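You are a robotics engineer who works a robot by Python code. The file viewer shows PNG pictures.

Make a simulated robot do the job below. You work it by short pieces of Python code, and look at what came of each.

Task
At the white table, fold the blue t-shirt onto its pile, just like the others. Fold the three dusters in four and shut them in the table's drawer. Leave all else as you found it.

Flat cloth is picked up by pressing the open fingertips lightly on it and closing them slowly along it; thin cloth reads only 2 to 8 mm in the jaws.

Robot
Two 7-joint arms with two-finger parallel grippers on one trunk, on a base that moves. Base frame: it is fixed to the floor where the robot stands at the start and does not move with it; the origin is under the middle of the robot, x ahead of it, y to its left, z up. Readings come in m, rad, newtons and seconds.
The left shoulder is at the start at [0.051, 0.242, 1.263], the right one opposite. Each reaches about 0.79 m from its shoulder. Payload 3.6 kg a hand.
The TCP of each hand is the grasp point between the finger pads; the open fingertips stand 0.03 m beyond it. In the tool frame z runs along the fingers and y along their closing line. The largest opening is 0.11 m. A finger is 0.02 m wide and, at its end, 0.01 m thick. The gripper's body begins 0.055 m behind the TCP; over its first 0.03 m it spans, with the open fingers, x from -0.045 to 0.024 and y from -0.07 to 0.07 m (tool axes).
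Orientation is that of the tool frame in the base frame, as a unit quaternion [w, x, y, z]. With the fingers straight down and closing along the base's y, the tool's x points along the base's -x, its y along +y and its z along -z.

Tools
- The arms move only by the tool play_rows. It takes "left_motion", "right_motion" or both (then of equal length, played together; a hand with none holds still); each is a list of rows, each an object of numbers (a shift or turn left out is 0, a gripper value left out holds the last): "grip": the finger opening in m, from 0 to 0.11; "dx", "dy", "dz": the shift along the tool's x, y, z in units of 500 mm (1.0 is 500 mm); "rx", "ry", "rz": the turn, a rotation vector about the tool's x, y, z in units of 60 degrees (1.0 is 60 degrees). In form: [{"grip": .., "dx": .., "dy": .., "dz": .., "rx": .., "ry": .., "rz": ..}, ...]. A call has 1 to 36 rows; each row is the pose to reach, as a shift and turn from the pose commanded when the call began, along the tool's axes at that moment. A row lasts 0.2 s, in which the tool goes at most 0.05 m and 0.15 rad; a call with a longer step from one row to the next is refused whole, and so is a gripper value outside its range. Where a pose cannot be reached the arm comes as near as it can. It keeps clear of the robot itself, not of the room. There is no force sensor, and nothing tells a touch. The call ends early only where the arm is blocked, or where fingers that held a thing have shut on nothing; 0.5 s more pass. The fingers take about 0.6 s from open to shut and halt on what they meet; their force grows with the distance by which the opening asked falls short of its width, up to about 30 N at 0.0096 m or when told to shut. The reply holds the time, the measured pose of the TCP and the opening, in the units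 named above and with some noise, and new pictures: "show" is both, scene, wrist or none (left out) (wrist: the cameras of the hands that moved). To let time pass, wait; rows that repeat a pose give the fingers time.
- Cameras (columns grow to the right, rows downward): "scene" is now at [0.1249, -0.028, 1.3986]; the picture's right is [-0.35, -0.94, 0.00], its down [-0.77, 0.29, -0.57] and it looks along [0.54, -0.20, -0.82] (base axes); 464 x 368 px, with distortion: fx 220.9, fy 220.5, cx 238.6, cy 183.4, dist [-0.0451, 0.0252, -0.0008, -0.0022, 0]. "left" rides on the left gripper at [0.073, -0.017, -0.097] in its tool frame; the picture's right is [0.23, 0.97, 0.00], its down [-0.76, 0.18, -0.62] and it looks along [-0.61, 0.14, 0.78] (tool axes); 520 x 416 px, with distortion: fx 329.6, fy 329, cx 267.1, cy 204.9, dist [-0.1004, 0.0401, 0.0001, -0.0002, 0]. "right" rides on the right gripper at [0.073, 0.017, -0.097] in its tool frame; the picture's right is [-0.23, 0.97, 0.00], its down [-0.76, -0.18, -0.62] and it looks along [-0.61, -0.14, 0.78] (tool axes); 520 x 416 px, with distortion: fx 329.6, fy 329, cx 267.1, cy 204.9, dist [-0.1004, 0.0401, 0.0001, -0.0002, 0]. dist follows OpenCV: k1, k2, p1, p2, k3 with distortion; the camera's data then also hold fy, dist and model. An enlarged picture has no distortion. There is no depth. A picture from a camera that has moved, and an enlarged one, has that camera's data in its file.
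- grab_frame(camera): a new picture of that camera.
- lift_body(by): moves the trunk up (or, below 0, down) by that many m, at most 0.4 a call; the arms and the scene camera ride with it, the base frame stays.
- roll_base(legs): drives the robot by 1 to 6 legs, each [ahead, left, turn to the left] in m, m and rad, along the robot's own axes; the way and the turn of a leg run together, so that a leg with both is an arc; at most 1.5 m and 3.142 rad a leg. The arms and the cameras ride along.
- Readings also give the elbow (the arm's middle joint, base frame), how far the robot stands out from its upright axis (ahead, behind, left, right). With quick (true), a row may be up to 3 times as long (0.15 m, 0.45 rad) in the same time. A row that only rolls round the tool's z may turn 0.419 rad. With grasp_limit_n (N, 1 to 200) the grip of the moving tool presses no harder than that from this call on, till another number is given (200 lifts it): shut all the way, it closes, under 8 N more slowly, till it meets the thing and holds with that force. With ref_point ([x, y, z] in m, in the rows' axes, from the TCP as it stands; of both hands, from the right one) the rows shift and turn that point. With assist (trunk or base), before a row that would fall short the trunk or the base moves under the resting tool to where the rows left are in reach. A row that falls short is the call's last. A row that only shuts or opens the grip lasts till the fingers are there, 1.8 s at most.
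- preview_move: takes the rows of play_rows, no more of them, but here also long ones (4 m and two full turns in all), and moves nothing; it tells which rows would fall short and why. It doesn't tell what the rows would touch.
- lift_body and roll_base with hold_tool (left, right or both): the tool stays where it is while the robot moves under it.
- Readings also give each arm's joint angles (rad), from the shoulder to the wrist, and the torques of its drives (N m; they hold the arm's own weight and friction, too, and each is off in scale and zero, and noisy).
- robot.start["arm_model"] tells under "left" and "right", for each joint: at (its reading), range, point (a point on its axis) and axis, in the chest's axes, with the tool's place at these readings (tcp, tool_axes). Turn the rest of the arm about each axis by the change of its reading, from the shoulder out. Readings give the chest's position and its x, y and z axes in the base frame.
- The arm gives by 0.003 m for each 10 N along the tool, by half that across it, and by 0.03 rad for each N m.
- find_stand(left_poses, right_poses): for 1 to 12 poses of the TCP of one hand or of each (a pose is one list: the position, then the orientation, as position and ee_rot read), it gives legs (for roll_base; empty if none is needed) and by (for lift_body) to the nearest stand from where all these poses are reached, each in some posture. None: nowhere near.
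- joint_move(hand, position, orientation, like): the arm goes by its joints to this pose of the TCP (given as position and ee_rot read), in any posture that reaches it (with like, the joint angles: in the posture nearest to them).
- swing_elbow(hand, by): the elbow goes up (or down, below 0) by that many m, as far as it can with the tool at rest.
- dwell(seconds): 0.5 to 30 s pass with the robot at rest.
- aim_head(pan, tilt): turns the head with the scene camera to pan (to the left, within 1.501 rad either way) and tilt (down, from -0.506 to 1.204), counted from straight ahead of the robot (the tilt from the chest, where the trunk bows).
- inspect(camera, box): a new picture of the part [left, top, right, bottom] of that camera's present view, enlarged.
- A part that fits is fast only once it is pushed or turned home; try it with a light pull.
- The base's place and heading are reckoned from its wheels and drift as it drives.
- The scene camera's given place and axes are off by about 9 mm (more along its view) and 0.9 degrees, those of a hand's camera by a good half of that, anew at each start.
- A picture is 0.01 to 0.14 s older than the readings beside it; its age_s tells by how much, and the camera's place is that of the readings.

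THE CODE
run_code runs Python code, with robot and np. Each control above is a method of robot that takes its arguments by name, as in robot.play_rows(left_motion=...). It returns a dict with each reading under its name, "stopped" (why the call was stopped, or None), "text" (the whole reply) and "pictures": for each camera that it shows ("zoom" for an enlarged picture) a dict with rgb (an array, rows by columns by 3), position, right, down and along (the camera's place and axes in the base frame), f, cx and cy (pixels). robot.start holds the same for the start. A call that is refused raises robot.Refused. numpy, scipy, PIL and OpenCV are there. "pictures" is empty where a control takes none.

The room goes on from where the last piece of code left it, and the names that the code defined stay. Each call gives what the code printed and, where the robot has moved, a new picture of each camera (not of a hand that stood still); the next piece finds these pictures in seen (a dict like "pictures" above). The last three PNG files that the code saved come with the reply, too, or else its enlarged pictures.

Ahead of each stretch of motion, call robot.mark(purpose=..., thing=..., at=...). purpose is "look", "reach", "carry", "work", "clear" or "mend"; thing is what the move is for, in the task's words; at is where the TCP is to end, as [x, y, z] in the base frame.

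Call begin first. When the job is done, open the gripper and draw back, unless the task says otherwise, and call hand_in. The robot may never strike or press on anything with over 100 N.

Request:
begin()

```text
The code runs in /workdir/runs/start0.
t: 0.0
left_position: [0.3454, -0.0569, 0.834]
left_ee_rot: [-0.003, -0.004, 1.0, 0.0]
left_width: 0.11
left_joint angles: [0.464, -0.133, -0.935, 1.48, 1.058, -2.272, 1.808]
left_joint torques: [8.51, -6.46, 2.48, 6.41, 0.04, 0.07, -0.05]
left_elbow: [0.1801, 0.177, 0.9851]
right_position: [0.2679, -0.3078, 0.835]
right_ee_rot: [-0.004, -0.003, 1.0, 0.002]
right_width: 0.11
right_joint angles: [-0.173, -0.049, 0.269, 2.182, 2.185, 2.496, 1.892]
right_joint torques: [3.95, 1.29, 0.37, 5.56, 0.06, 0.01, -0.01]
right_elbow: [-0.0021, -0.2342, 0.955]
trunk travel left (down, up): [-0.378, 0.385]
robot x, y, heading: [0.0009, -0.0013, -0.004]
stands out: [0.4, 0.27, 0.3, 0.38]
chest position: [0.0316, -0.0001, 1.265]
chest axes: [[0.9962, 0.0, -0.0867], [0.0, 1.0, 0.0001], [0.0867, -0.0001, 0.9962]]
head pan, tilt: [-0.358, 0.962]
at 0 s; pictures: scene, right, left
```

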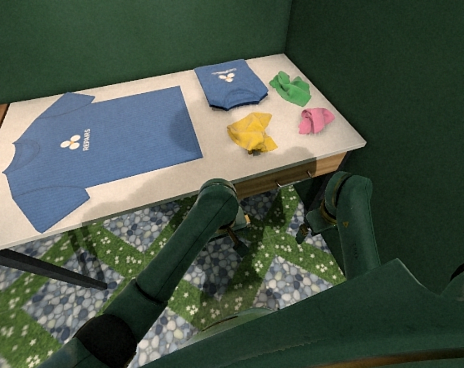

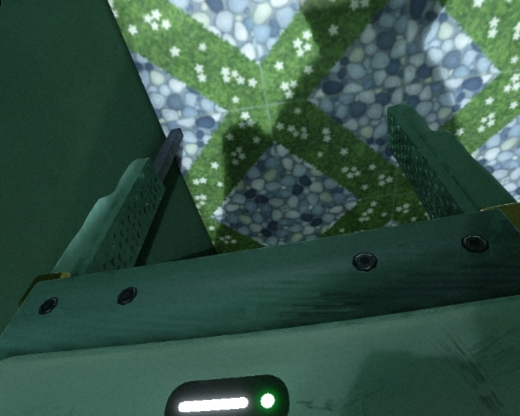

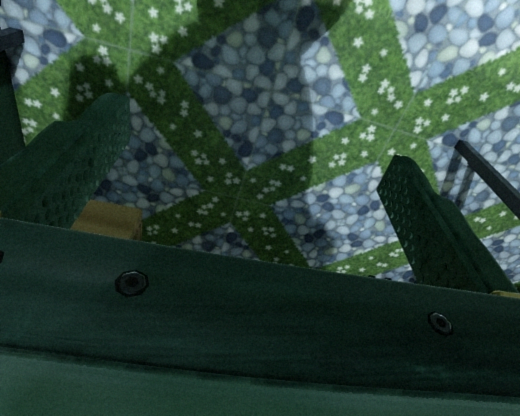

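```python
import json, pprint
print({k:(v if k!='pictures' else None) for k,v in robot.start.items() if k!='text'})
sc=robot.start['pictures']['scene']
print({k:v for k,v in sc.items() if k!='rgb'})
from PIL import Image
r=robot.inspect(camera='scene',box=[180,40,380,200])
print({k:v for k,v in r['pictures']['zoom'].items() if k!='rgb'}, r['pictures']['zoom']['rgb'].shape)
Image.fromarray(r['pictures']['zoom']['rgb']).save('a.png')
r2=robot.inspect(camera='scene',box=[0,60,220,250])
Image.fromarray(r2['pictures']['zoom']['rgb']).save('b.png')
r3=robot.inspect(camera='scene',box=[185,50,280,120])
Image.fromarray(r3['pictures']['zoom']['rgb']).save('c.png')
```

```text
{'stopped': None, 't': 0.0, 'left_position': [0.3454, -0.0569, 0.834], 'left_ee_rot': [-0.003, -0.004, 1.0, 0.0], 'left_width': 0.11, 'left_joint angles': [0.464, -0.133, -0.935, 1.48, 1.058, -2.272, 1.808], 'left_joint torques': [8.51, -6.46, 2.48, 6.41, 0.04, 0.07, -0.05], 'left_elbow': [0.1801, 0.177, 0.9851], 'right_position': [0.2679, -0.3078, 0.835], 'right_ee_rot': [-0.004, -0.003, 1.0, 0.002], 'right_width': 0.11, 'right_joint angles': [-0.173, -0.049, 0.269, 2.182, 2.185, 2.496, 1.892], 'right_joint torques': [3.95, 1.29, 0.37, 5.56, 0.06, 0.01, -0.01], 'right_elbow': [-0.0021, -0.2342, 0.955], 'trunk travel left (down, up)': [-0.378, 0.385], 'robot x, y, heading': [0.0009, -0.0013, -0.004], 'stands out': [0.4, 0.27, 0.3, 0.38], 'chest position': [0.0316, -0.0001, 1.265], 'chest axes': [[0.9962, 0.0, -0.0867], [0.0, 1.0, 0.0001], [0.0867, -0.0001, 0.9962]], 'head pan, tilt': [-0.358, 0.962], 'pictures': None, 'arm_model': {'left': {'at': [0.46356, -0.13247, -0.93497, 1.47934, 1.05837, -2.27277, 1.80903], 'range': [[-1.15192, 2.96706], [-0.40143, 2.56563], [-2.56563, 2.56563], [0.03491, 2.51327], [-2.86234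, 2.86234], [-2.86234, 2.86234], [-3.00197, 3.00197]], 'point': [[0.0196, 0.1738, 0.0002], [0.0196, 0.2419, 0.0002], [0.0611, 0.2295, -0.0828], [0.1721, 0.1773, -0.2658], [0.2318, 0.1013, -0.2669], [0.334, -0.0566, -0.2124], [0.3385, -0.0566, -0.2672]], 'axis': [[0.0, -1.0, 0.0001], [0.8943, 0.0, 0.4474], [-0.4435, 0.1323, 0.8865], [-0.7547, -0.5886, -0.2897], [-0.522, 0.8062, -0.2784], [-0.8815, 0.1978, 0.4288], [-0.0825, 0.0005, 0.9966]], 'slides': [False, False, False, False, False, False, False], 'tcp': [0.3497, -0.0567, -0.4017], 'tool_axes': [[-0.9966, -0.008, -0.0825], [-0.008, 1.0, -0.0012], [0.0825, -0.0005, -0.9966]]}, 'right': {'at': [-0.17226, -0.048, 0.26861, 2.18114, 2.18515, 2.49652, 1.89229], 'range': [[-1.15192, 2.96706], [-0.40143, 2.56563], [-2.56563, 2.56563], [0.03491, 2.51327], [-2.86234, 2.86234], [-2.86234, 2.86234], [-3.00197, 3.00197]], 'point': [[0.0196, -0.1735, 0.0003], [0.0196, -0.2416, 0.0003], [0.0036, -0.2371, -0.0919], [-0.0061, -0.2343, -0.312], [0.0863, -0.2602, -0.2999], [0.2575, -0.3081, -0.2179], [0.2619, -0.3079, -0.2727]], 'axis': [[0.0, -1.0, 0.0001], [-0.9852, 0.0, 0.1711], [-0.1709, 0.0479, -0.9841], [-0.2694, -0.963, -0.0001], [0.8746, -0.2447, 0.4186], [0.8571, 0.2786, -0.4333], [0.0788, 0.0026, -0.9969]], 'slides': [False, False, False, False, False, False, False], 'tcp': [0.2725, -0.3076, -0.4073], 'tool_axes': [[-0.9969, -0.0044, -0.0788], [-0.0046, 1.0, 0.0023], [0.0788, 0.0026, -0.9969]]}}}
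{'position': array([ 0.1249, -0.028 ,  1.3986]), 'right': array([-0.3507, -0.9365,  0.    ]), 'down': array([-0.768 ,  0.2876, -0.5723]), 'along': array([ 0.536 , -0.2007, -0.82  ]), 'f': 220.9, 'cx': 238.6, 'cy': 183.4, 'fy': 220.5, 'dist': array([-0.0451,  0.0252, -0.0008, -0.0022,  0.    ]), 'model': 'radial', 'age_s': 0.028}
{'position': array([ 0.1249, -0.028 ,  1.3986]), 'right': array([-0.3507, -0.9365,  0.    ]), 'down': array([-0.768 ,  0.2876, -0.5723]), 'along': array([ 0.536 , -0.2007, -0.82  ]), 'f': 501.9, 'cx': 134.4, 'cy': 334.2, 'age_s': 0.028} (374, 464, 3)
at 0 s; pictures: a.png, b.png, c.png
```

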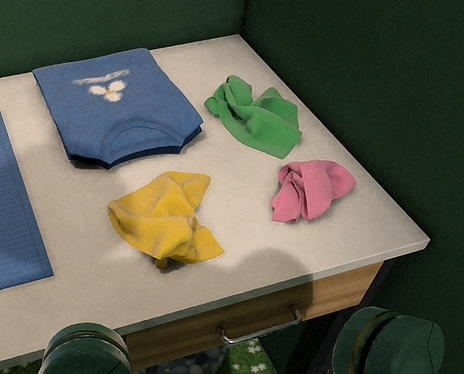

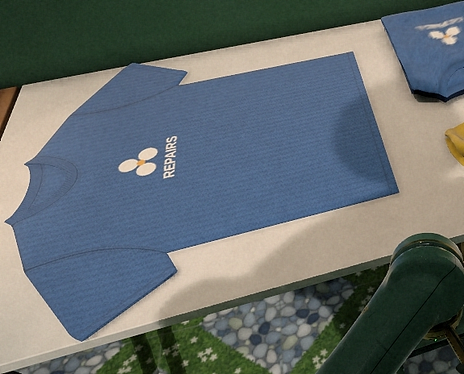

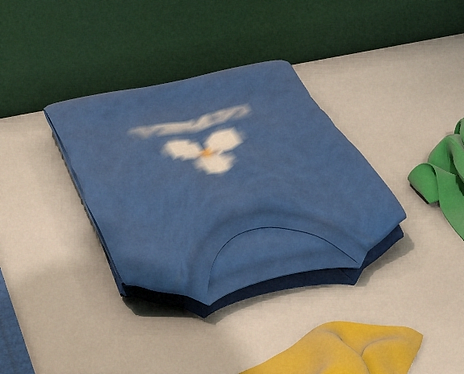

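```python
import cv2, pickle
from PIL import Image
from scipy.spatial.transform import Rotation as Rot
def save(p,name,scale=1):
    im=Image.fromarray(p['rgb'] if isinstance(p,dict) else p)
    if scale!=1: im=im.resize((int(im.width*scale),int(im.height*scale)),Image.LANCZOS)
    im.save(name)
def ray(p,u,v):
    f=p['f'];fy=p.get('fy',f)
    if 'dist' in p:
        K=np.array([[f,0,p['cx']],[0,fy,p['cy']],[0,0,1.]])
        xy=cv2.undistortPoints(np.array([[[u,v]]],float),K,np.array(p['dist'],float))[0,0]
    else: xy=[(u-p['cx'])/f,(v-p['cy'])/fy]
    d=np.array(p['right'])*xy[0]+np.array(p['down'])*xy[1]+np.array(p['along'])
    return np.array(p['position']),d/np.linalg.norm(d)
def onz(p,u,v,z):
    o,d=ray(p,u,v); return o+d*(z-o[2])/d[2]
def proj(p,P):
    P=np.atleast_2d(np.array(P,float))-p['position']
    c=np.stack([P@p['right'],P@p['down'],P@p['along']],1)
    x=c[:,0]/c[:,2];y=c[:,1]/c[:,2]
    if 'dist' in p:
        k1,k2,p1,p2,k3=p['dist'];r2=x*x+y*y;k=1+k1*r2+k2*r2*r2+k3*r2**3
        x,y=x*k+2*p1*x*y+p2*(r2+2*x*x),y*k+p1*(r2+2*y*y)+2*p2*x*y
    return np.stack([x*p['f']+p['cx'],y*p.get('fy',p['f'])+p['cy']],1)
def tri(obs):
    A=np.zeros((3,3));b=np.zeros(3)
    for p,u,v in obs:
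        o,d=ray(p,u,v);M=np.eye(3)-np.outer(d,d);A+=M;b+=M@o
    X=np.linalg.solve(A,b)
    return X,[np.round(proj(p,X)[0]-[u,v],1) for p,u,v in obs]
np.set_printoptions(precision=4,suppress=True)
S0=robot.start['pictures']['scene']
Z0=[r['pictures']['zoom'],r2['pictures']['zoom'],r3['pictures']['zoom']]
robot.mark(purpose='look',thing='the white table',at=[0.345,-0.057,0.834])
r=robot.aim_head(pan=0.3,tilt=0.85)
S1=r['pictures']['scene']; print(r['text']); save(S1,'a.png',2)
```

```text
t: 1.4
left_position: [0.3454, -0.0569, 0.834]
left_ee_rot: [-0.003, -0.004, 1.0, 0.0]
left_width: 0.11
left_joint angles: [0.464, -0.133, -0.935, 1.48, 1.058, -2.272, 1.808]
left_joint torques: [8.28, -6.4, 2.3, 6.32, 0.03, 0.1, -0.06]
left_elbow: [0.1801, 0.177, 0.9851]
right_position: [0.2679, -0.3078, 0.835]
right_ee_rot: [-0.004, -0.002, 1.0, 0.002]
right_width: 0.11
right_joint angles: [-0.173, -0.049, 0.269, 2.182, 2.185, 2.496, 1.892]
right_joint torques: [3.8, 1.34, 0.39, 5.59, 0.05, 0.01, -0.02]
right_elbow: [-0.0021, -0.2342, 0.955]
trunk travel left (down, up): [-0.378, 0.385]
robot x, y, heading: [0.0009, -0.0013, -0.004]
stands out: [0.4, 0.27, 0.3, 0.38]
chest position: [0.0316, -0.0, 1.265]
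chest axes: [[0.9962, 0.0, -0.0867], [0.0, 1.0, 0.0001], [0.0867, -0.0001, 0.9962]]
head pan, tilt: [0.302, 0.848]
at 1 s; pictures: scene, a.png
```

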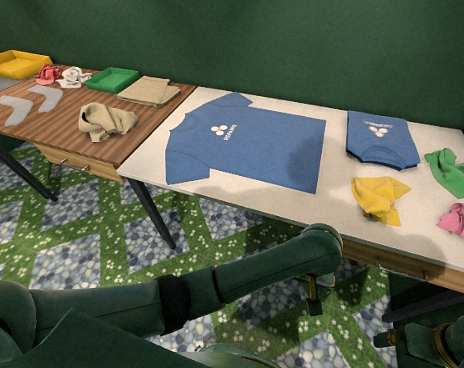

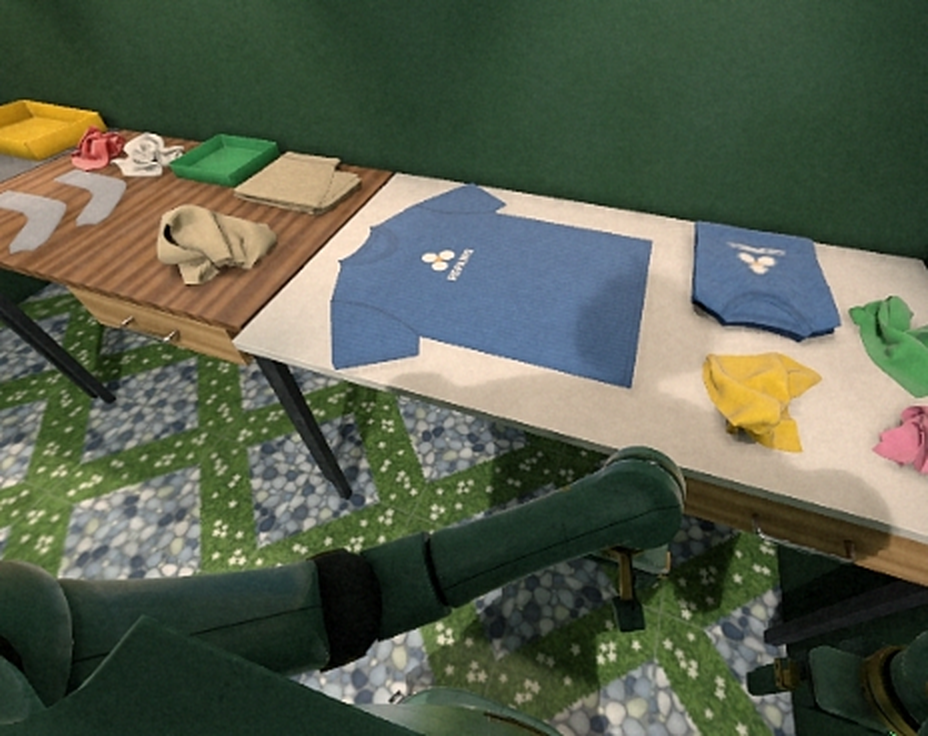

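```python
print(S1['position'])
za=robot.inspect(camera='scene',box=[150,80,340,205])['pictures']['zoom']; save(za,'a.png',2)
zb=robot.inspect(camera='scene',box=[330,95,440,185])['pictures']['zoom']; save(zb,'b.png',2)
print(za['rgb'].shape)
print(tri([(Z0[1],353,52),(S1,326,120)]))
print(tri([(Z0[1],399,192),(S1,315.5,193)]))
print(tri([(Z0[1],82,340),(S1,167,184)]))
for z in (0.7,0.75,0.8):
    print(z,[onz(S1,*q,z) for q in [(326,120),(315.5,193),(167,184),(236,92),(117,172),(198,87)]])
```

```text
[0.1334 0.0256 1.4079]
(374, 464, 3)
(array([ 1.2829, -0.1202,  0.7318]), [array([-0.4, -1.9]), array([-0.3,  0.9])])
(array([ 0.7464, -0.1042,  0.7215]), [array([-0.5, -2.2]), array([-0.3,  1.1])])
(array([0.6705, 0.5399, 0.6409]), [array([-0.6, -2.3]), array([-0.3,  0.9])])
0.7 [array([ 1.3468, -0.1282,  0.7   ]), array([ 0.772 , -0.1092,  0.7   ]), array([0.6342, 0.5015, 0.7   ]), array([1.5134, 0.4727, 0.7   ]), array([0.6308, 0.7546, 0.7   ]), array([1.5061, 0.7503, 0.7   ])]
0.75 [array([ 1.2611, -0.1174,  0.75  ]), array([ 0.7269, -0.0997,  0.75  ]), array([0.5988, 0.4679, 0.75  ]), array([1.4159, 0.4412, 0.75  ]), array([0.5957, 0.7031, 0.75  ]), array([1.4091, 0.6991, 0.75  ])]
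0.8 [array([ 1.1754, -0.1065,  0.8   ]), array([ 0.6818, -0.0901,  0.8   ]), array([0.5634, 0.4343, 0.8   ]), array([1.3184, 0.4096, 0.8   ]), array([0.5605, 0.6516, 0.8   ]), array([1.3122, 0.6479, 0.8   ])]
at 1 s; pictures: a.png, b.png
```

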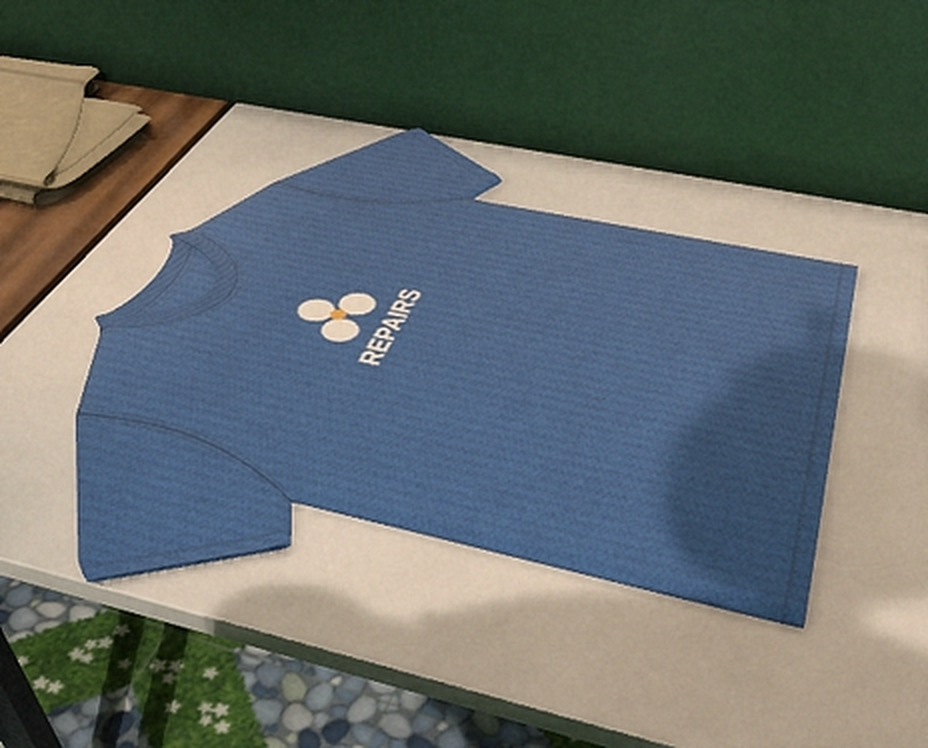

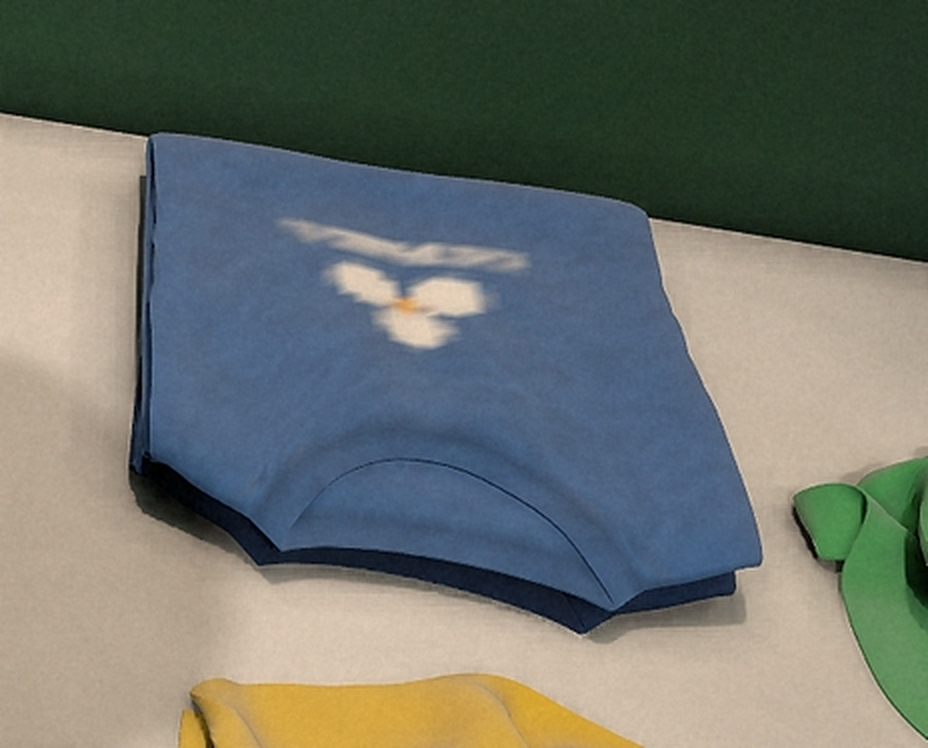

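```python
import time
def quat(R):
    q=Rot.from_matrix(R).as_quat(); return [q[3],q[0],q[1],q[2]]
def qmat(q): return Rot.from_quat([q[1],q[2],q[3],q[0]]).as_matrix()
RD=np.diag([-1.,1,-1])
def ori(yaw=0,tilt=0,tdir=0):
    # fingers down, closing along y at yaw 0; then fingers leaned by tilt (deg) toward azimuth tdir
    R=Rot.from_euler('z',yaw,degrees=True).as_matrix()@RD
    a=np.radians(tdir); ax=np.array([np.sin(a),-np.cos(a),0])
    return Rot.from_rotvec(ax*np.radians(tilt)).as_matrix()@R
print(ori(0,30,0))
for z in (0.3,0.5,0.77,1.0,1.3):
  for t in (0,45):
    r=robot.find_stand(right_poses=[[1.3,-0.24,z]+quat(ori(0,t))],left_poses=[[1.3,0.24,z]+quat(ori(0,t))])
    print(z,t,r['text'])
for z in (0.72,0.75):
    print(z)
    for n,q in dict(hemN=(805,628),hemF=(857,267),pitN=(291,501),pitF=(474,200),slN1=(86,581),slN2=(291,545),slF1=(418,127),slF2=(501,180),shN=(77,413),shF=(273,184),colN=(99,318),colF=(173,235),tabFL=(235,103)).items():
        print(n,onz(za,q[0]/2,q[1]/2,z))
    for n,q in dict(FL=(150,135),FR=(645,207),NR=(762,563),NL=(148,455),cL=(283,549),cR=(612,609)).items():
        print('pile',n,onz(zb,q[0]/2,q[1]/2,z+0.04))
```

```text
[[-0.866  0.     0.5  ]
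 [ 0.     1.     0.   ]
 [-0.5    0.    -0.866]]
0.3 0 legs: None
by: None
0.3 45 legs: None
by: None
0.5 0 legs: None
by: None
0.5 45 legs: None
by: None
0.77 0 legs: None
by: None
0.77 45 legs: None
by: None
1.0 0 legs: None
by: None
1.0 45 legs: None
by: None
1.3 0 legs: None
by: None
1.3 45 legs: None
by: None
0.72
hemN [ 0.7467 -0.1071  0.72  ]
hemF [ 1.3088 -0.1246  0.72  ]
pitN [0.7589 0.3541 0.72  ]
pitF [1.3214 0.3382 0.72  ]
slN1 [0.6165 0.4849 0.72  ]
slN2 [0.7077 0.3332 0.72  ]
slF1 [1.4841 0.4635 0.72  ]
slF2 [1.3791 0.3186 0.72  ]
shN [0.811  0.6043 0.72  ]
shF [1.2834 0.593  0.72  ]
colN [0.9602 0.6622 0.72  ]
colF [1.1366 0.6605 0.72  ]
tabFL [1.4757 0.732  0.72  ]
pile FL [ 1.3794 -0.2291  0.76  ]
pile FR [ 1.3818 -0.535   0.76  ]
pile NR [ 1.0271 -0.5284  0.76  ]
pile NL [ 1.0236 -0.2215  0.76  ]
pile cL [ 0.9639 -0.2884  0.76  ]
pile cR [ 0.9658 -0.4468  0.76  ]
0.75
hemN [ 0.7199 -0.1013  0.75  ]
hemF [ 1.2575 -0.1181  0.75  ]
pitN [0.7316 0.3398 0.75  ]
pitF [1.2696 0.3246 0.75  ]
slN1 [0.5954 0.4649 0.75  ]
slN2 [0.6827 0.3198 0.75  ]
slF1 [1.4252 0.4444 0.75  ]
slF2 [1.3248 0.3058 0.75  ]
shN [0.7815 0.5791 0.75  ]
shF [1.2332 0.5683 0.75  ]
colN [0.9241 0.6344 0.75  ]
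colF [1.0929 0.6328 0.75  ]
tabFL [1.4172 0.7012 0.75  ]
pile FL [ 1.3217 -0.2173  0.79  ]
pile FR [ 1.324 -0.509  0.79 ]
pile NR [ 0.9858 -0.5028  0.79  ]
pile NL [ 0.9824 -0.21    0.79  ]
pile cL [ 0.9254 -0.2739  0.79  ]
pile cR [ 0.9273 -0.4249  0.79  ]
at 1 s; pictures: scene
```

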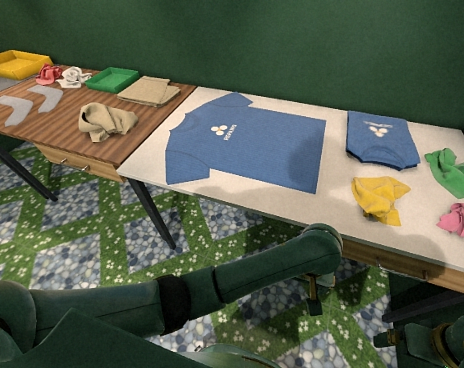

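```python
for x in (0.7,0.8,0.9,1.0,1.1,1.2):
  for t in (0,45):
    r=robot.find_stand(right_poses=[[x,-0.24,0.78]+quat(ori(0,t))],left_poses=[[x,0.24,0.78]+quat(ori(0,t))])
    print(x,t,r['text'].replace('\n',' '))
for x in (-1.0,):
    r=robot.find_stand(right_poses=[[x,-0.24,0.78]+quat(ori(0,0))])
    print(x,t,r['text'].replace('\n',' '))
r=robot.preview_move(right_motion=[dict(dx=-1.2,dz=0.1)])
print(r['text'])
```

```text
0.7 0 legs: [[0.075, 0.0, 0.0]] by: -0.3
0.7 45 legs: [] by: -0.2
0.8 0 legs: [[0.225, 0.0, 0.0]] by: -0.2
0.8 45 legs: [[0.075, 0.0, 0.0]] by: -0.3
0.9 0 legs: [[0.375, 0.0, 0.0]] by: -0.1
0.9 45 legs: [[0.15, 0.0, 0.0]] by: -0.3
1.0 0 legs: [[0.45, 0.0, 0.0]] by: -0.1
1.0 45 legs: [[0.225, 0.0, 0.0]] by: -0.3
1.1 0 legs: None by: None
1.1 45 legs: [[0.375, 0.0, 0.0]] by: -0.2
1.2 0 legs: None by: None
1.2 45 legs: None by: None
-1.0 45 legs: [[-0.675, 0.0, 0.0]] by: 0.0
right hand would fall short: row 1 (row 1: the arm is stretched; short by 0.282 m and 0.0 rad; no clear posture reaches the last pose from here; it does with the base 0.2 m ahead and 0.0 to the left and the trunk moved by -0.3; with assist the robot looks for a place from which the rows are in reach)
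at 1 s; pictures: scene
```

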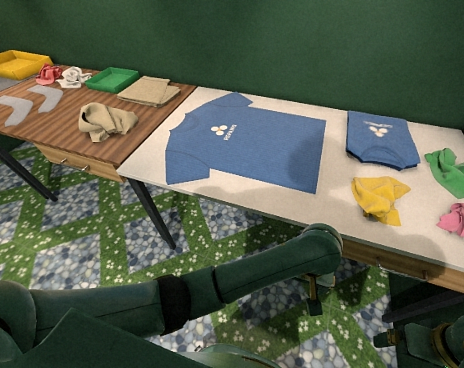

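```python
AM=robot.start['arm_model']
def fk(h,q,full=False):
    m=AM[h];R=np.eye(3);t=np.zeros(3);pts=[];axs=[]
    for i in range(7):
        a=np.array(m['axis'][i]);a=a/np.linalg.norm(a);p=np.array(m['point'][i])
        pts.append(R@p+t);axs.append(R@a)
        Ri=Rot.from_rotvec(a*(q[i]-m['at'][i])).as_matrix()
        t=R@(p-Ri@p)+t;R=R@Ri
    P=R@np.array(m['tcp'])+t;Rt=R@np.array(m['tool_axes']).T
    return (P,Rt,np.array(pts),np.array(axs)) if full else (P,Rt)
def chest(r): return np.array(r['chest position']),np.array(r['chest axes']).T
def jac(h,q):
    P,R,pts,axs=fk(h,q,True)
    return np.vstack([np.cross(axs,P-pts).T,axs.T]),P,R,pts
def ik(h,Pb,Rb,q0,ch,it=60):
    c,C=ch;Pt=C.T@(np.array(Pb)-c);Rt=C.T@Rb;q=np.array(q0,float);rg=np.array(AM[h]['range'])
    for _ in range(it):
        J,P,R,pts=jac(h,q)
        e=np.r_[Pt-P,0.3*Rot.from_matrix(Rt@R.T).as_rotvec()];J[3:]*=0.3
        if np.linalg.norm(e)<2e-4:break
        dq=J.T@np.linalg.solve(J@J.T+0.02**2*np.eye(6),e)
        n=np.abs(dq).max()
        if n>0.3:dq*=0.3/n
        q=np.clip(q+dq,rg[:,0]+0.02,rg[:,1]-0.02)
    return q,np.linalg.norm(e),C@pts[3]+c
st=robot.start
for h in ('left','right'):
    P,R=fk(h,st[h+'_joint angles']);c,C=chest(st);print(C@P+c,st[h+'_position'],quat(C@R))
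for x in (1.1,1.2,1.3,1.4):
  for t in (0,45):
    r=robot.find_stand(right_poses=[[x,-0.3,0.82]+quat(ori(0,t))])
    print('R',x,t,r['text'].replace('\n',' '))
    r=robot.find_stand(left_poses=[[x,-0.3,0.82]+quat(ori(0,t))])
    print('L',x,t,r['text'].replace('\n',' '))
for x in (1.15,1.2,1.25,1.3,1.35):
  for t,z in ((90,1.17),(70,0.85),(60,0.8)):
    r=robot.find_stand(right_poses=[[x,-0.48,z]+quat(ori(0,t))],left_poses=[[x,-0.24,z]+quat(ori(0,t))])
    print('both',x,t,z,r['text'].replace('\n',' '))
```

```text
[ 0.3453 -0.0572  0.835 ] [0.3454, -0.0569, 0.834] [np.float64(-0.0016224950459927871), np.float64(-0.0035512722308208735), np.float64(0.999991951033712), np.float64(-0.0009240363405175725)]
[ 0.2675 -0.3076  0.8356] [0.2679, -0.3078, 0.835] [np.float64(-0.0038761818145952266), np.float64(-0.002138533212699621), np.float64(0.9999892052406685), np.float64(0.001411131593710431)]
R 1.1 0 legs: [[0.45, 0.0, 0.0], [0.0, 0.0, 0.524]] by: -0.1
L 1.1 0 legs: [[0.375, -0.225, 0.0], [0.0, 0.0, -1.047]] by: -0.2
R 1.1 45 legs: [[0.375, -0.075, 0.0]] by: -0.2
L 1.1 45 legs: [[0.3, -0.3, 0.0], [0.0, 0.0, -0.524]] by: -0.2
R 1.2 0 legs: [[0.375, -0.225, 0.0], [0.0, 0.0, 1.047]] by: -0.2
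L 1.2 0 legs: [[0.375, -0.3, 0.0], [0.0, 0.0, -1.047]] by: -0.2
R 1.2 45 legs: [[0.375, -0.075, 0.0], [0.0, 0.0, 0.524]] by: -0.2
L 1.2 45 legs: [[0.375, -0.375, 0.0], [0.0, 0.0, -0.524]] by: -0.2
R 1.3 0 legs: None by: None
L 1.3 0 legs: [[1.2, -1.125, 0.0], [0.0, 0.0, 0.262]] by: -0.3
R 1.3 45 legs: [[0.375, -0.225, 0.0], [0.0, 0.0, 1.047]] by: -0.2
L 1.3 45 legs: [[0.375, -0.3, 0.0], [0.0, 0.0, -1.047]] by: -0.2
R 1.4 0 legs: None by: None
L 1.4 0 legs: [[1.2, -1.125, 0.0], [0.0, 0.0, 0.262]] by: -0.3
R 1.4 45 legs: None by: None
L 1.4 45 legs: [[1.125, -1.125, 0.0], [0.0, 0.0, 0.262]] by: -0.3
both 1.15 90 1.17 legs: [[0.375, -0.225, 0.0], [0.0, 0.0, -0.262]] by: -0.2
both 1.15 70 0.85 legs: [[0.375, -0.225, 0.0], [0.0, 0.0, -0.262]] by: -0.2
both 1.15 60 0.8 legs: None by: None
both 1.2 90 1.17 legs: [[0.375, -0.375, 0.0]] by: -0.1
both 1.2 70 0.85 legs: None by: None
both 1.2 60 0.8 legs: None by: None
both 1.25 90 1.17 legs: None by: None
both 1.25 70 0.85 legs: None by: None
both 1.25 60 0.8 legs: None by: None
both 1.3 90 1.17 legs: None by: None
both 1.3 70 0.85 legs: None by: None
both 1.3 60 0.8 legs: None by: None
both 1.35 90 1.17 legs: None by: None
both 1.35 70 0.85 legs: None by: None
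both 1.35 60 0.8 legs: None by: None
at 1 s; pictures: scene
```

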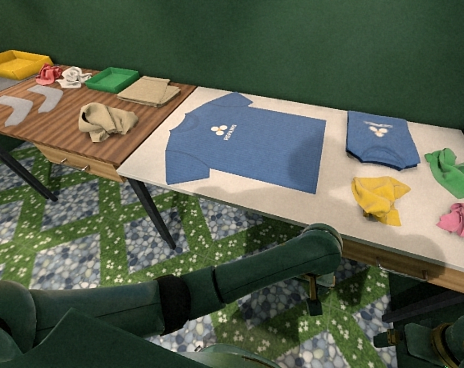

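```python
for n,b in zip('abc',([160,145,237,205],[155,95,232,155],[270,150,347,210])):
    z=robot.inspect(camera='scene',box=b)['pictures']['zoom']; save(z,n+'.png',2)
```

```text
at 1 s; pictures: a.png, b.png, c.png
```

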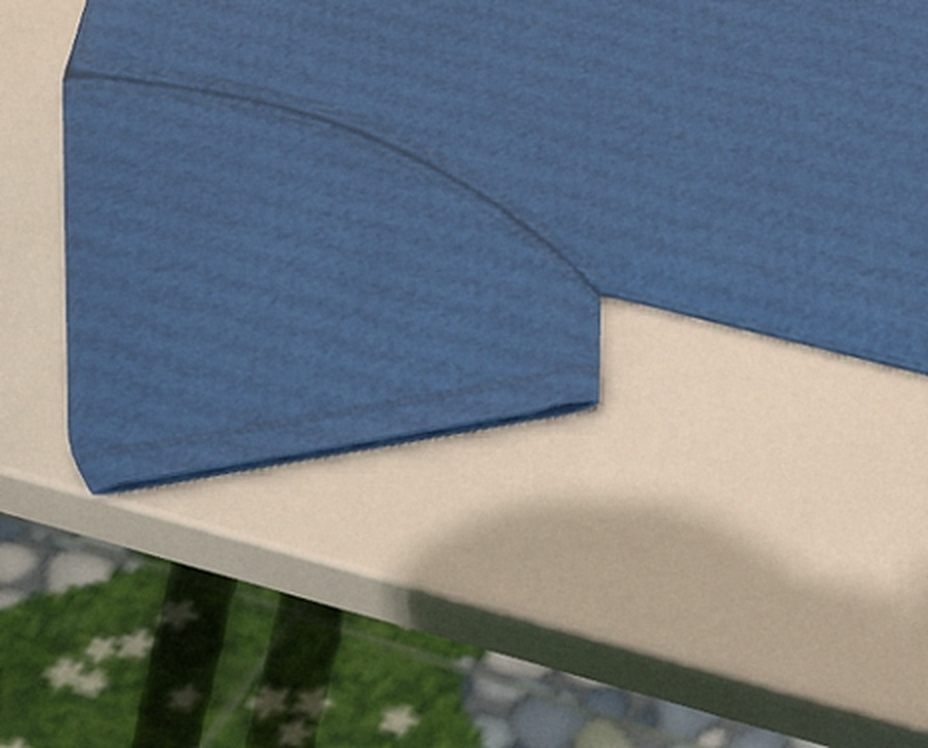

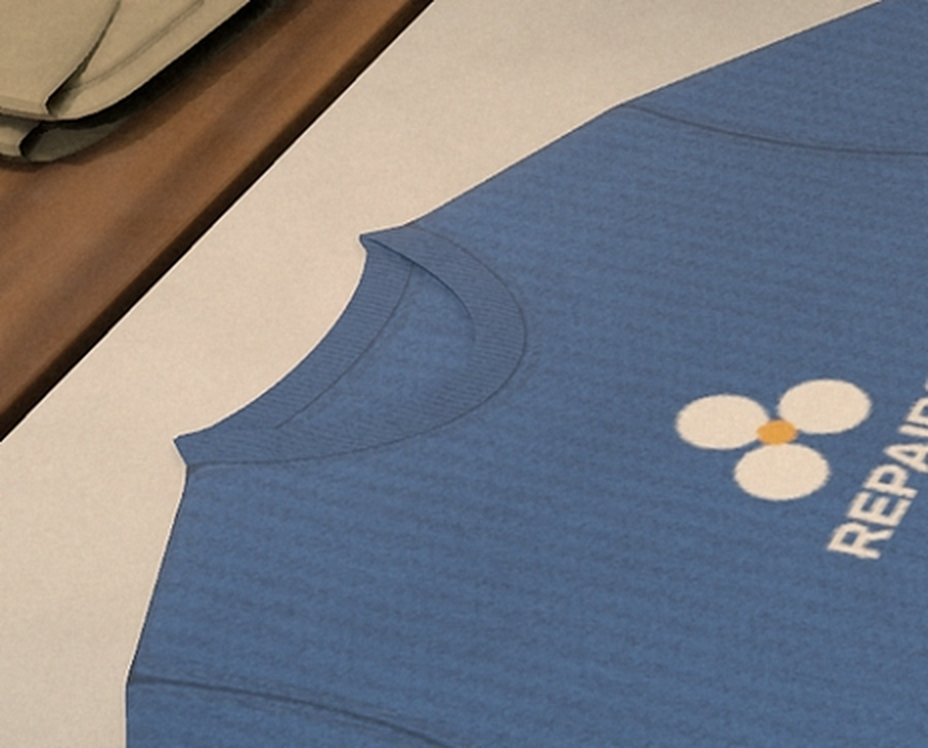

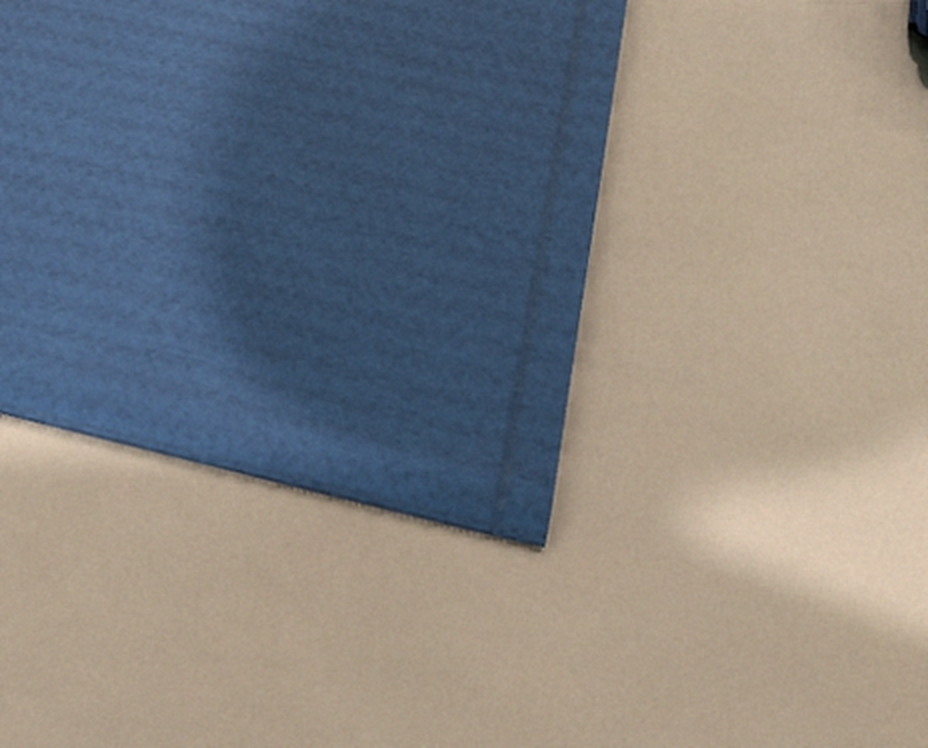

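```python
from scipy.spatial.transform import Slerp
from scipy.interpolate import CubicSpline, PchipInterpolator
ST={'r':robot.grab_frame(camera='scene')}
print(ST['r'].keys())
CMD={}
def meas(h,r=None):
    r=r or ST['r']; return np.array(r[h+'_position']),qmat(r[h+'_ee_rot'])
def sync(hs=('left','right')):
    for h in hs: CMD[h]=meas(h)
def brief(r=None):
    r=r or ST['r']
    print('t',r['t'],'stopped',r['stopped'],'base',r['robot x, y, heading'],'chest',r['chest position'],'bow %.1f'%np.degrees(np.arcsin(r['chest axes'][2][0]/max(np.cos(r['robot x, y, heading'][2]),.1))),'out',r['stands out'])
    for h in ('left','right'):
        print(' ',h,r[h+'_position'],'w',r[h+'_width'],'q',np.round(r[h+'_joint angles'],2),'elb',r[h+'_elbow'],'err',np.round((meas(h,r)[0]-CMD[h][0])*1000,1) if h in CMD else '')
def follow(h,poses,q0,ch,show=True):
    q=np.array(q0);out=[]
    for P,R in poses:
        q,e,el=ik(h,P,R,q,ch);out.append((q.copy(),e,el))
    if show: print(h,'maxerr %.4f'%max(o[1] for o in out),'q',np.round(out[-1][0],2),'elbow',np.round(out[-1][2],2))
    return out
def lerp(a,b,n=15):
    s=Slerp([0,1],Rot.from_matrix([a[1],b[1]]))
    return [(np.array(a[0])*(1-t)+np.array(b[0])*t,s(t).as_matrix()) for t in np.linspace(0,1,n)[1:]]
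ST['r']=robot.start; sync()
ch=chest(robot.start)
for h,s in (('left',1),('right',-1)):
    for yaw in (90,-90):
        a=CMD[h];b=(np.array([0.4,0.345*s,0.98]),ori(yaw));c=(np.array([0.52,0.345*s,0.98]),ori(yaw))
        print(yaw,end=' ');o=follow(h,lerp(a,b)+lerp(b,c),robot.start[h+'_joint angles'],ch)
        for nm,d in (('hang',(np.array([0.42,0.345*s,1.45]),ori(yaw,60))),('far',(np.array([0.66,0.345*s,0.98]),ori(yaw,40)))):
            print('    ',nm,end=' ');follow(h,lerp(c,d),o[-1][0],ch)
```

```text
dict_keys(['stopped', 'text', 'taken', 'pictures'])
90 left maxerr 0.0014 q [ 0.96  0.75 -0.74  1.44  1.83 -2.23  2.79] elbow [0.25 0.44 1.12]
     hang left maxerr 0.0043 q [ 2.35  1.24 -1.28  2.05  2.08 -1.93  2.98] elbow [0.14 0.53 1.35]
     far left maxerr 0.0000 q [ 0.87  0.6  -0.59  1.28  0.98 -1.28  2.24] elbow [0.26 0.4  1.09]
-90 left maxerr 0.0002 q [ 0.77  0.42 -0.18  1.44  1.78 -2.84 -0.17] elbow [0.25 0.36 1.06]
     hang left maxerr 0.0001 q [ 1.67  0.93 -0.36  2.05  2.36 -2.75  0.29] elbow [0.25 0.49 1.29]
     far left maxerr 0.0001 q [ 0.77  0.37 -0.17  1.28  0.8  -1.44 -1.1 ] elbow [0.26 0.35 1.05]
90 right maxerr 0.0002 q [ 0.8   0.54 -0.34  1.44  2.75  2.62  0.73] elbow [ 0.25 -0.39  1.08]
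     hang right maxerr 0.0596 q [ 1.65  0.89 -0.31  2.05  2.84  2.84  0.85] elbow [ 0.25 -0.48  1.29]
     far right maxerr 0.0000 q [0.76 0.13 0.16 1.28 2.84 1.53 0.92] elbow [ 0.27 -0.29  1.04]
-90 right maxerr 0.3402 q [ 0.86 -0.13  0.52  1.44  1.36  2.84  2.87] elbow [ 0.29 -0.22  1.06]
     hang right maxerr 0.0834 q [ 2.04 -0.38  0.9   2.06  0.68  2.84  2.17] elbow [ 0.32 -0.15  1.39]
     far right maxerr 0.0783 q [ 1.89 -0.15  2.55  1.28  1.85  0.6   2.92] elbow [ 0.36 -0.21  1.31]
at 1 s; pictures: none, as the robot has not moved
```

```python
GRIP={'left':0.11,'right':0.11}
def plan(tracks,v=0.2,w=0.6,ease=True,n=None,smooth=True):
    """tracks: hand -> list of (pos,R,grip) waypoints (None keeps the last). returns hand -> list of (pos,R,grip) per row"""
    T={}
    for h,wps in tracks.items():
        cur=[np.array(CMD[h][0]),CMD[h][1],GRIP[h]];L=[tuple(cur)]
        for wp in wps:
            wp=list(wp)+[None]*(3-len(wp))
            cur=[np.array(wp[0],float) if wp[0] is not None else cur[0],wp[1] if wp[1] is not None else cur[1],wp[2] if wp[2] is not None else cur[2]]
            L.append(tuple(cur))
        T[h]=L
    m=len(next(iter(T.values())));assert all(len(L)==m for L in T.values())
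    dt=[max(max(np.linalg.norm(L[i+1][0]-L[i][0])/v,Rot.from_matrix(L[i+1][1]@L[i][1].T).magnitude()/w,abs(L[i+1][2]-L[i][2])/0.15) for L in T.values())+1e-3 for i in range(m-1)]
    tt=np.r_[0,np.cumsum(dt)];tot=tt[-1]
    N=n or max(1,int(np.ceil(tot/0.2))+(2 if ease and tot>0.3 else 0))
    while True:
        wts=np.ones(N)
        if ease and N>=4: wts[[0,-1]]=0.35; wts[[1,-2]]=0.75
        ts=np.clip(np.cumsum(wts)/wts.sum()*tot,0,tot);out={};ok=True
        for h,L in T.items():
            Ps=np.array([l[0] for l in L])
            P=PchipInterpolator(tt,Ps)(ts) if (smooth and m>2) else np.stack([np.interp(ts,tt,Ps[:,k]) for k in range(3)],1)
            Rs=Slerp(tt,Rot.from_matrix([l[1] for l in L]))(ts).as_matrix();G=np.interp(ts,tt,[l[2] for l in L])
            out[h]=list(zip(P,Rs,G));pp=[L[0]]+out[h]
            for a,b in zip(pp,pp[1:]):
                if np.linalg.norm(a[0]-b[0])>0.0485 or Rot.from_matrix(a[1]@b[1].T).magnitude()>0.146: ok=False
        if ok: return out
        N+=1
def torows(h,seq):
    P0,R0=CMD[h];rows=[]
    for P,R,g in seq:
        d=R0.T@(P-P0)/0.5;rv=Rot.from_matrix(R0.T@R).as_rotvec()/(np.pi/3)
        rows.append(dict(grip=float(np.clip(g,0,0.11)),dx=float(d[0]),dy=float(d[1]),dz=float(d[2]),rx=float(rv[0]),ry=float(rv[1]),rz=float(rv[2])))
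    return rows
def prev(pl):
    N=len(next(iter(pl.values())));idx=np.unique(np.round(np.linspace(0,N-1,min(N,36))).astype(int))
    r=robot.preview_move(**{h+'_motion':torows(h,[s[i] for i in idx]) for h,s in pl.items()});return r['text']
def run(pl,quiet=False,**kw):
    N=len(next(iter(pl.values())));k=int(np.ceil(N/36));sz=int(np.ceil(N/k))
    for i in range(0,N,sz):
        r=robot.play_rows(**{h+'_motion':torows(h,s[i:i+sz]) for h,s in pl.items()},**kw);ST['r']=r
        if r['stopped']:
            print('STOPPED',r['stopped']);sync(pl.keys());brief();return r
        for h,s in pl.items():
            l=s[i:i+sz][-1];CMD[h]=(l[0],l[1]);GRIP[h]=l[2]
    if not quiet: brief()
    return r
def go(left=None,right=None,v=0.2,w=0.6,n=None,check=True,quiet=False,smooth=True,**kw):
    pl=plan({h:t for h,t in (('left',left),('right',right)) if t is not None},v,w,n=n,smooth=smooth)
    if check:
        t=prev(pl)
        if 'short' in t and 'would fall short' in t: print('PREVIEW:',t);raise RuntimeError('would fall short')
    return run(pl,quiet,**kw)
def after(r): ST['r']=r;sync();brief();return r
Lr=(np.array([0.40,0.36,1.05]),ori(-90,25));Rr=(np.array([0.40,-0.36,1.05]),ori(90,25))
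o=follow('left',lerp(CMD['left'],Lr),robot.start['left_joint angles'],ch)
print(prev(plan({'left':[Lr+(0.07,)]})))
qr,e,el=ik('right',*Rr,o[-1][0],ch);print(qr,e,el)
robot.mark(purpose='reach',thing='the blue t-shirt',at=list(Lr[0]))
go(left=[Lr+(0.07,)])
robot.mark(purpose='reach',thing='the blue t-shirt',at=list(Rr[0]))
try:
    after(robot.joint_move(hand='right',position=list(Rr[0]),orientation=quat(Rr[1]),like=[float(x) for x in ST['r']['left_joint angles']]))
except robot.Refused as ex: print('refused',ex)
```

```text
left maxerr 0.0002 q [ 0.28  0.53  0.21  2.31  1.92 -2.84 -0.05] elbow [0.13 0.41 1.01]
every row is in reach
[ 0.279   0.5327  0.2128  2.311   1.9247 -2.8423 -0.0549] 0.00010371511645980807 [ 0.13   -0.4054  1.0082]
t 5.1 stopped None base [0.0009, -0.0013, -0.004] chest [0.0316, 0.0002, 1.265] bow 5.0 out [0.45, 0.27, 0.62, 0.38]
  left [0.3997, 0.3608, 1.0501] w 0.07 q [ 0.26  1.29 -0.2   2.31  1.58 -1.72 -0.28] elb [0.0958, 0.5401, 1.1779] err [-0.3  0.8  0.1]
  right [0.2681, -0.3077, 0.8346] w 0.11 q [-0.17 -0.05  0.27  2.18  2.18  2.49  1.89] elb [-0.0008, -0.234, 0.9549] err [ 0.2  0.1 -0.4]
t 10.1 stopped None base [0.0009, -0.0013, -0.004] chest [0.0318, 0.0002, 1.2647] bow 5.0 out [0.48, 0.27, 0.62, 0.62]
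  left [0.3998, 0.3605, 1.0498] w 0.07 q [ 0.27  1.29 -0.2   2.31  1.58 -1.72 -0.27] elb [0.0959, 0.5399, 1.1771] err [0. 0. 0.]
  right [0.4007, -0.3597, 1.0498] w 0.11 q [ 0.31  1.32 -0.26  2.31  1.57 -1.68 -0.27] elb [0.0969, -0.5418, 1.1869] err [0. 0. 0.]
at 10 s; pictures: scene, right, left
```

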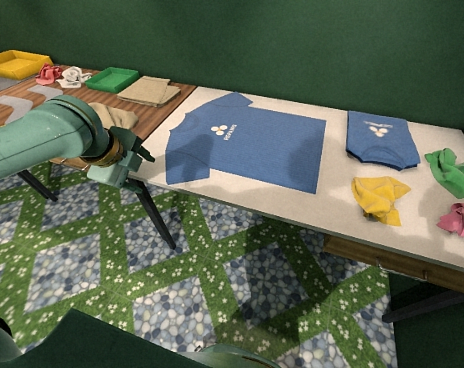

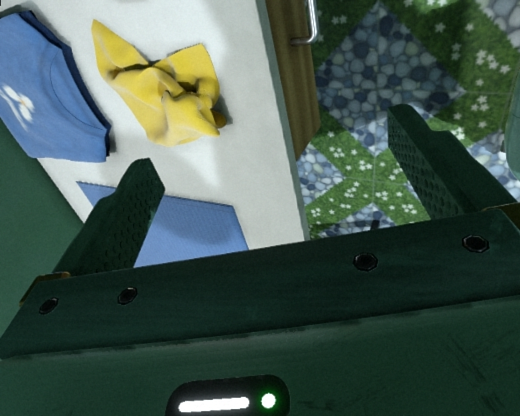

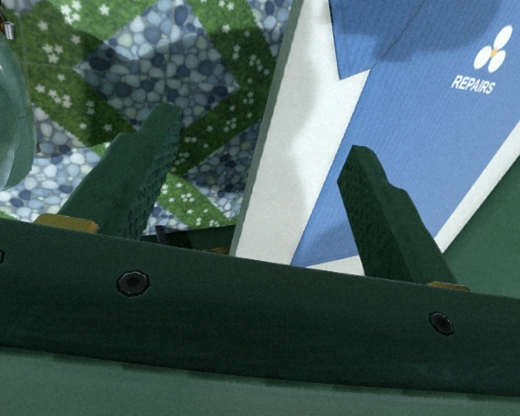

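```python
PL,PR=seen['left'],seen['right']
zl=robot.inspect(camera='left',box=[310,0,520,168])['pictures']['zoom'];save(zl,'a.png',2)
zr=robot.inspect(camera='right',box=[0,0,330,264])['pictures']['zoom'];save(zr,'b.png',2)
zs=robot.inspect(camera='scene',box=[290,90,464,290])['pictures']['zoom'];save(zs,'c.png',2)
print(tri([(PL,340,79),(za,291/2,545/2)]))
print(tri([(PL,493,49),(za,337/2,314/2)]))
print(tri([(PR,233,205),(za,805/2,628/2)]))
print(tri([(PR,76,182),(za,857/2,267/2)]))
```

```text
(array([0.6686, 0.3136, 0.7611]), [array([2.5, 0.7]), array([-0.4,  2.2])])
(array([1.004 , 0.3989, 0.748 ]), [array([1.3, 0. ]), array([0.1, 1. ])])
(array([ 0.6733, -0.0929,  0.7854]), [array([-6. ,  2.2]), array([-1.9,  7.3])])
(array([ 1.1548, -0.1019,  0.7874]), [array([-8.3,  2.5]), array([-4.9,  9.5])])
at 10 s; pictures: a.png, b.png, c.png
```

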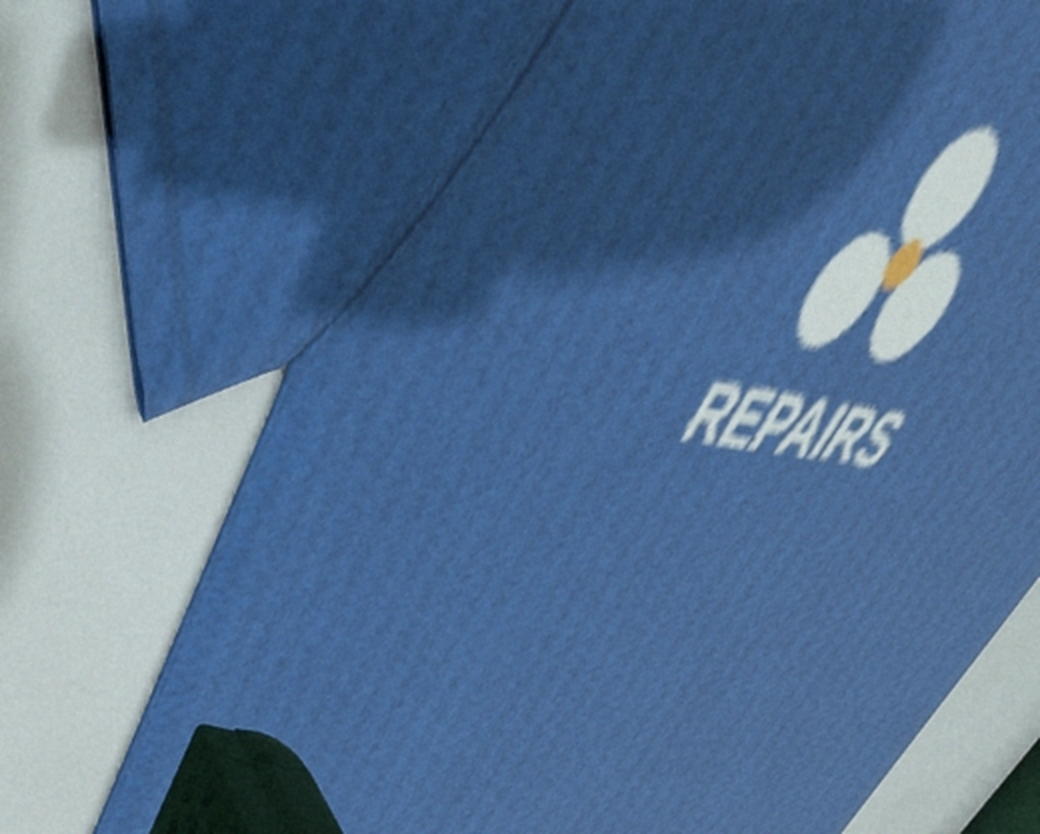

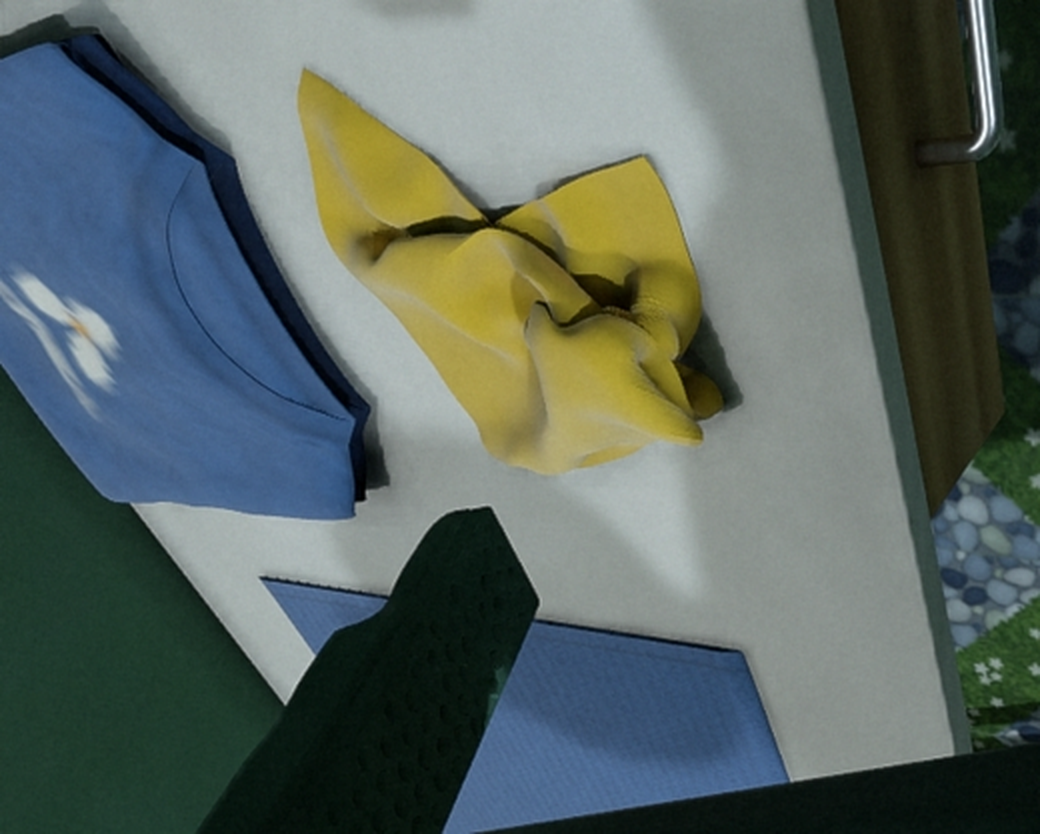

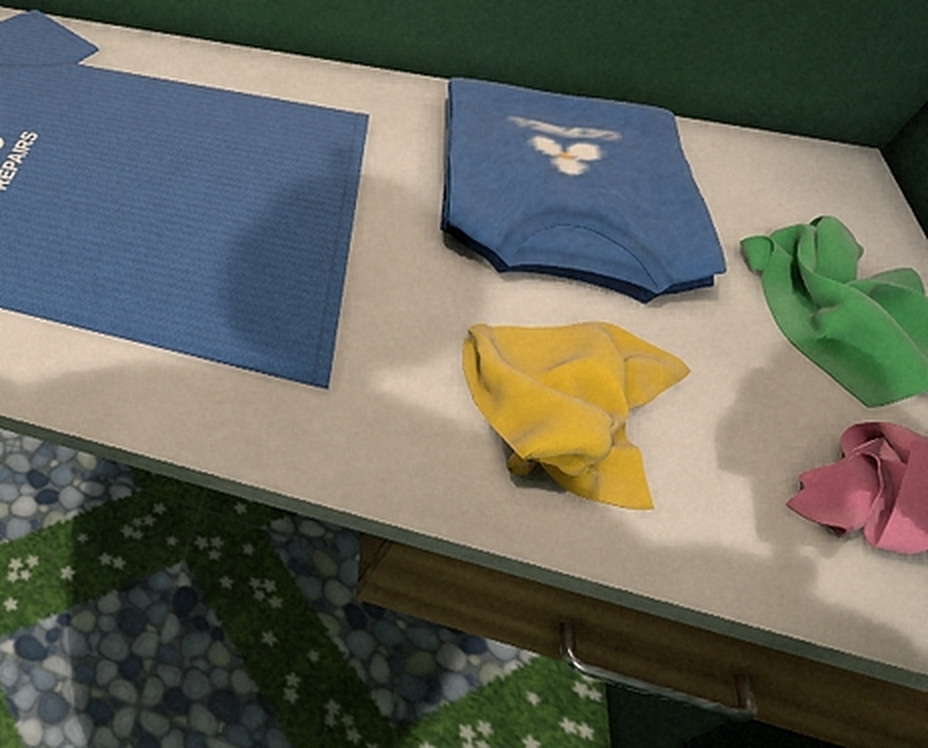

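```python
S2=seen['scene']
robot.mark(purpose='reach',thing='the blue t-shirt',at=[0.65,0.61,1.05])
r=after(robot.roll_base(legs=[[0.25,0.255,0.004]]))
r=robot.aim_head(pan=0.0,tilt=0.8);ST['r']=r
S3=r['pictures']['scene'];save(S3,'a.png',2)
z3=robot.inspect(camera='scene',box=[100,60,380,282])['pictures']['zoom'];save(z3,'b.png',2)
PL3=robot.grab_frame(camera='left')['pictures']['left'];PR3=robot.grab_frame(camera='right')['pictures']['right']
r=after(robot.lift_body(by=-0.15))
S4=robot.grab_frame(camera='scene')['pictures']['scene'];save(S4,'c.png',2)
```

```text
t 13.6 stopped None base [0.2511, 0.2535, 0.001] chest [0.2832, 0.2574, 1.2645] bow 5.0 out [0.48, 0.32, 0.62, 0.62]
  left [0.6507, 0.6184, 1.0497] w 0.07 q [ 0.27  1.29 -0.2   2.31  1.58 -1.72 -0.27] elb [0.3471, 0.7968, 1.177] err [0. 0. 0.]
  right [0.6524, -0.102, 1.0495] w 0.11 q [ 0.31  1.32 -0.26  2.31  1.57 -1.68 -0.27] elb [0.3491, -0.2849, 1.187] err [0. 0. 0.]
t 17.2 stopped None base [0.251, 0.2535, 0.001] chest [0.3303, 0.257, 1.1155] bow 12.6 out [0.48, 0.32, 0.62, 0.62]
  left [0.6501, 0.6173, 0.9007] w 0.07 q [ 0.28  1.79 -0.34  2.48  1.4  -1.14 -0.2 ] elb [0.3729, 0.806, 1.172] err [0. 0. 0.]
  right [0.652, -0.1017, 0.8998] w 0.11 q [ 0.31  1.75 -0.35  2.47  1.41 -1.19 -0.2 ] elb [0.3742, -0.2929, 1.161] err [0. 0. 0.]
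at 17 s; pictures: scene, right, left, a.png, b.png, c.png
```

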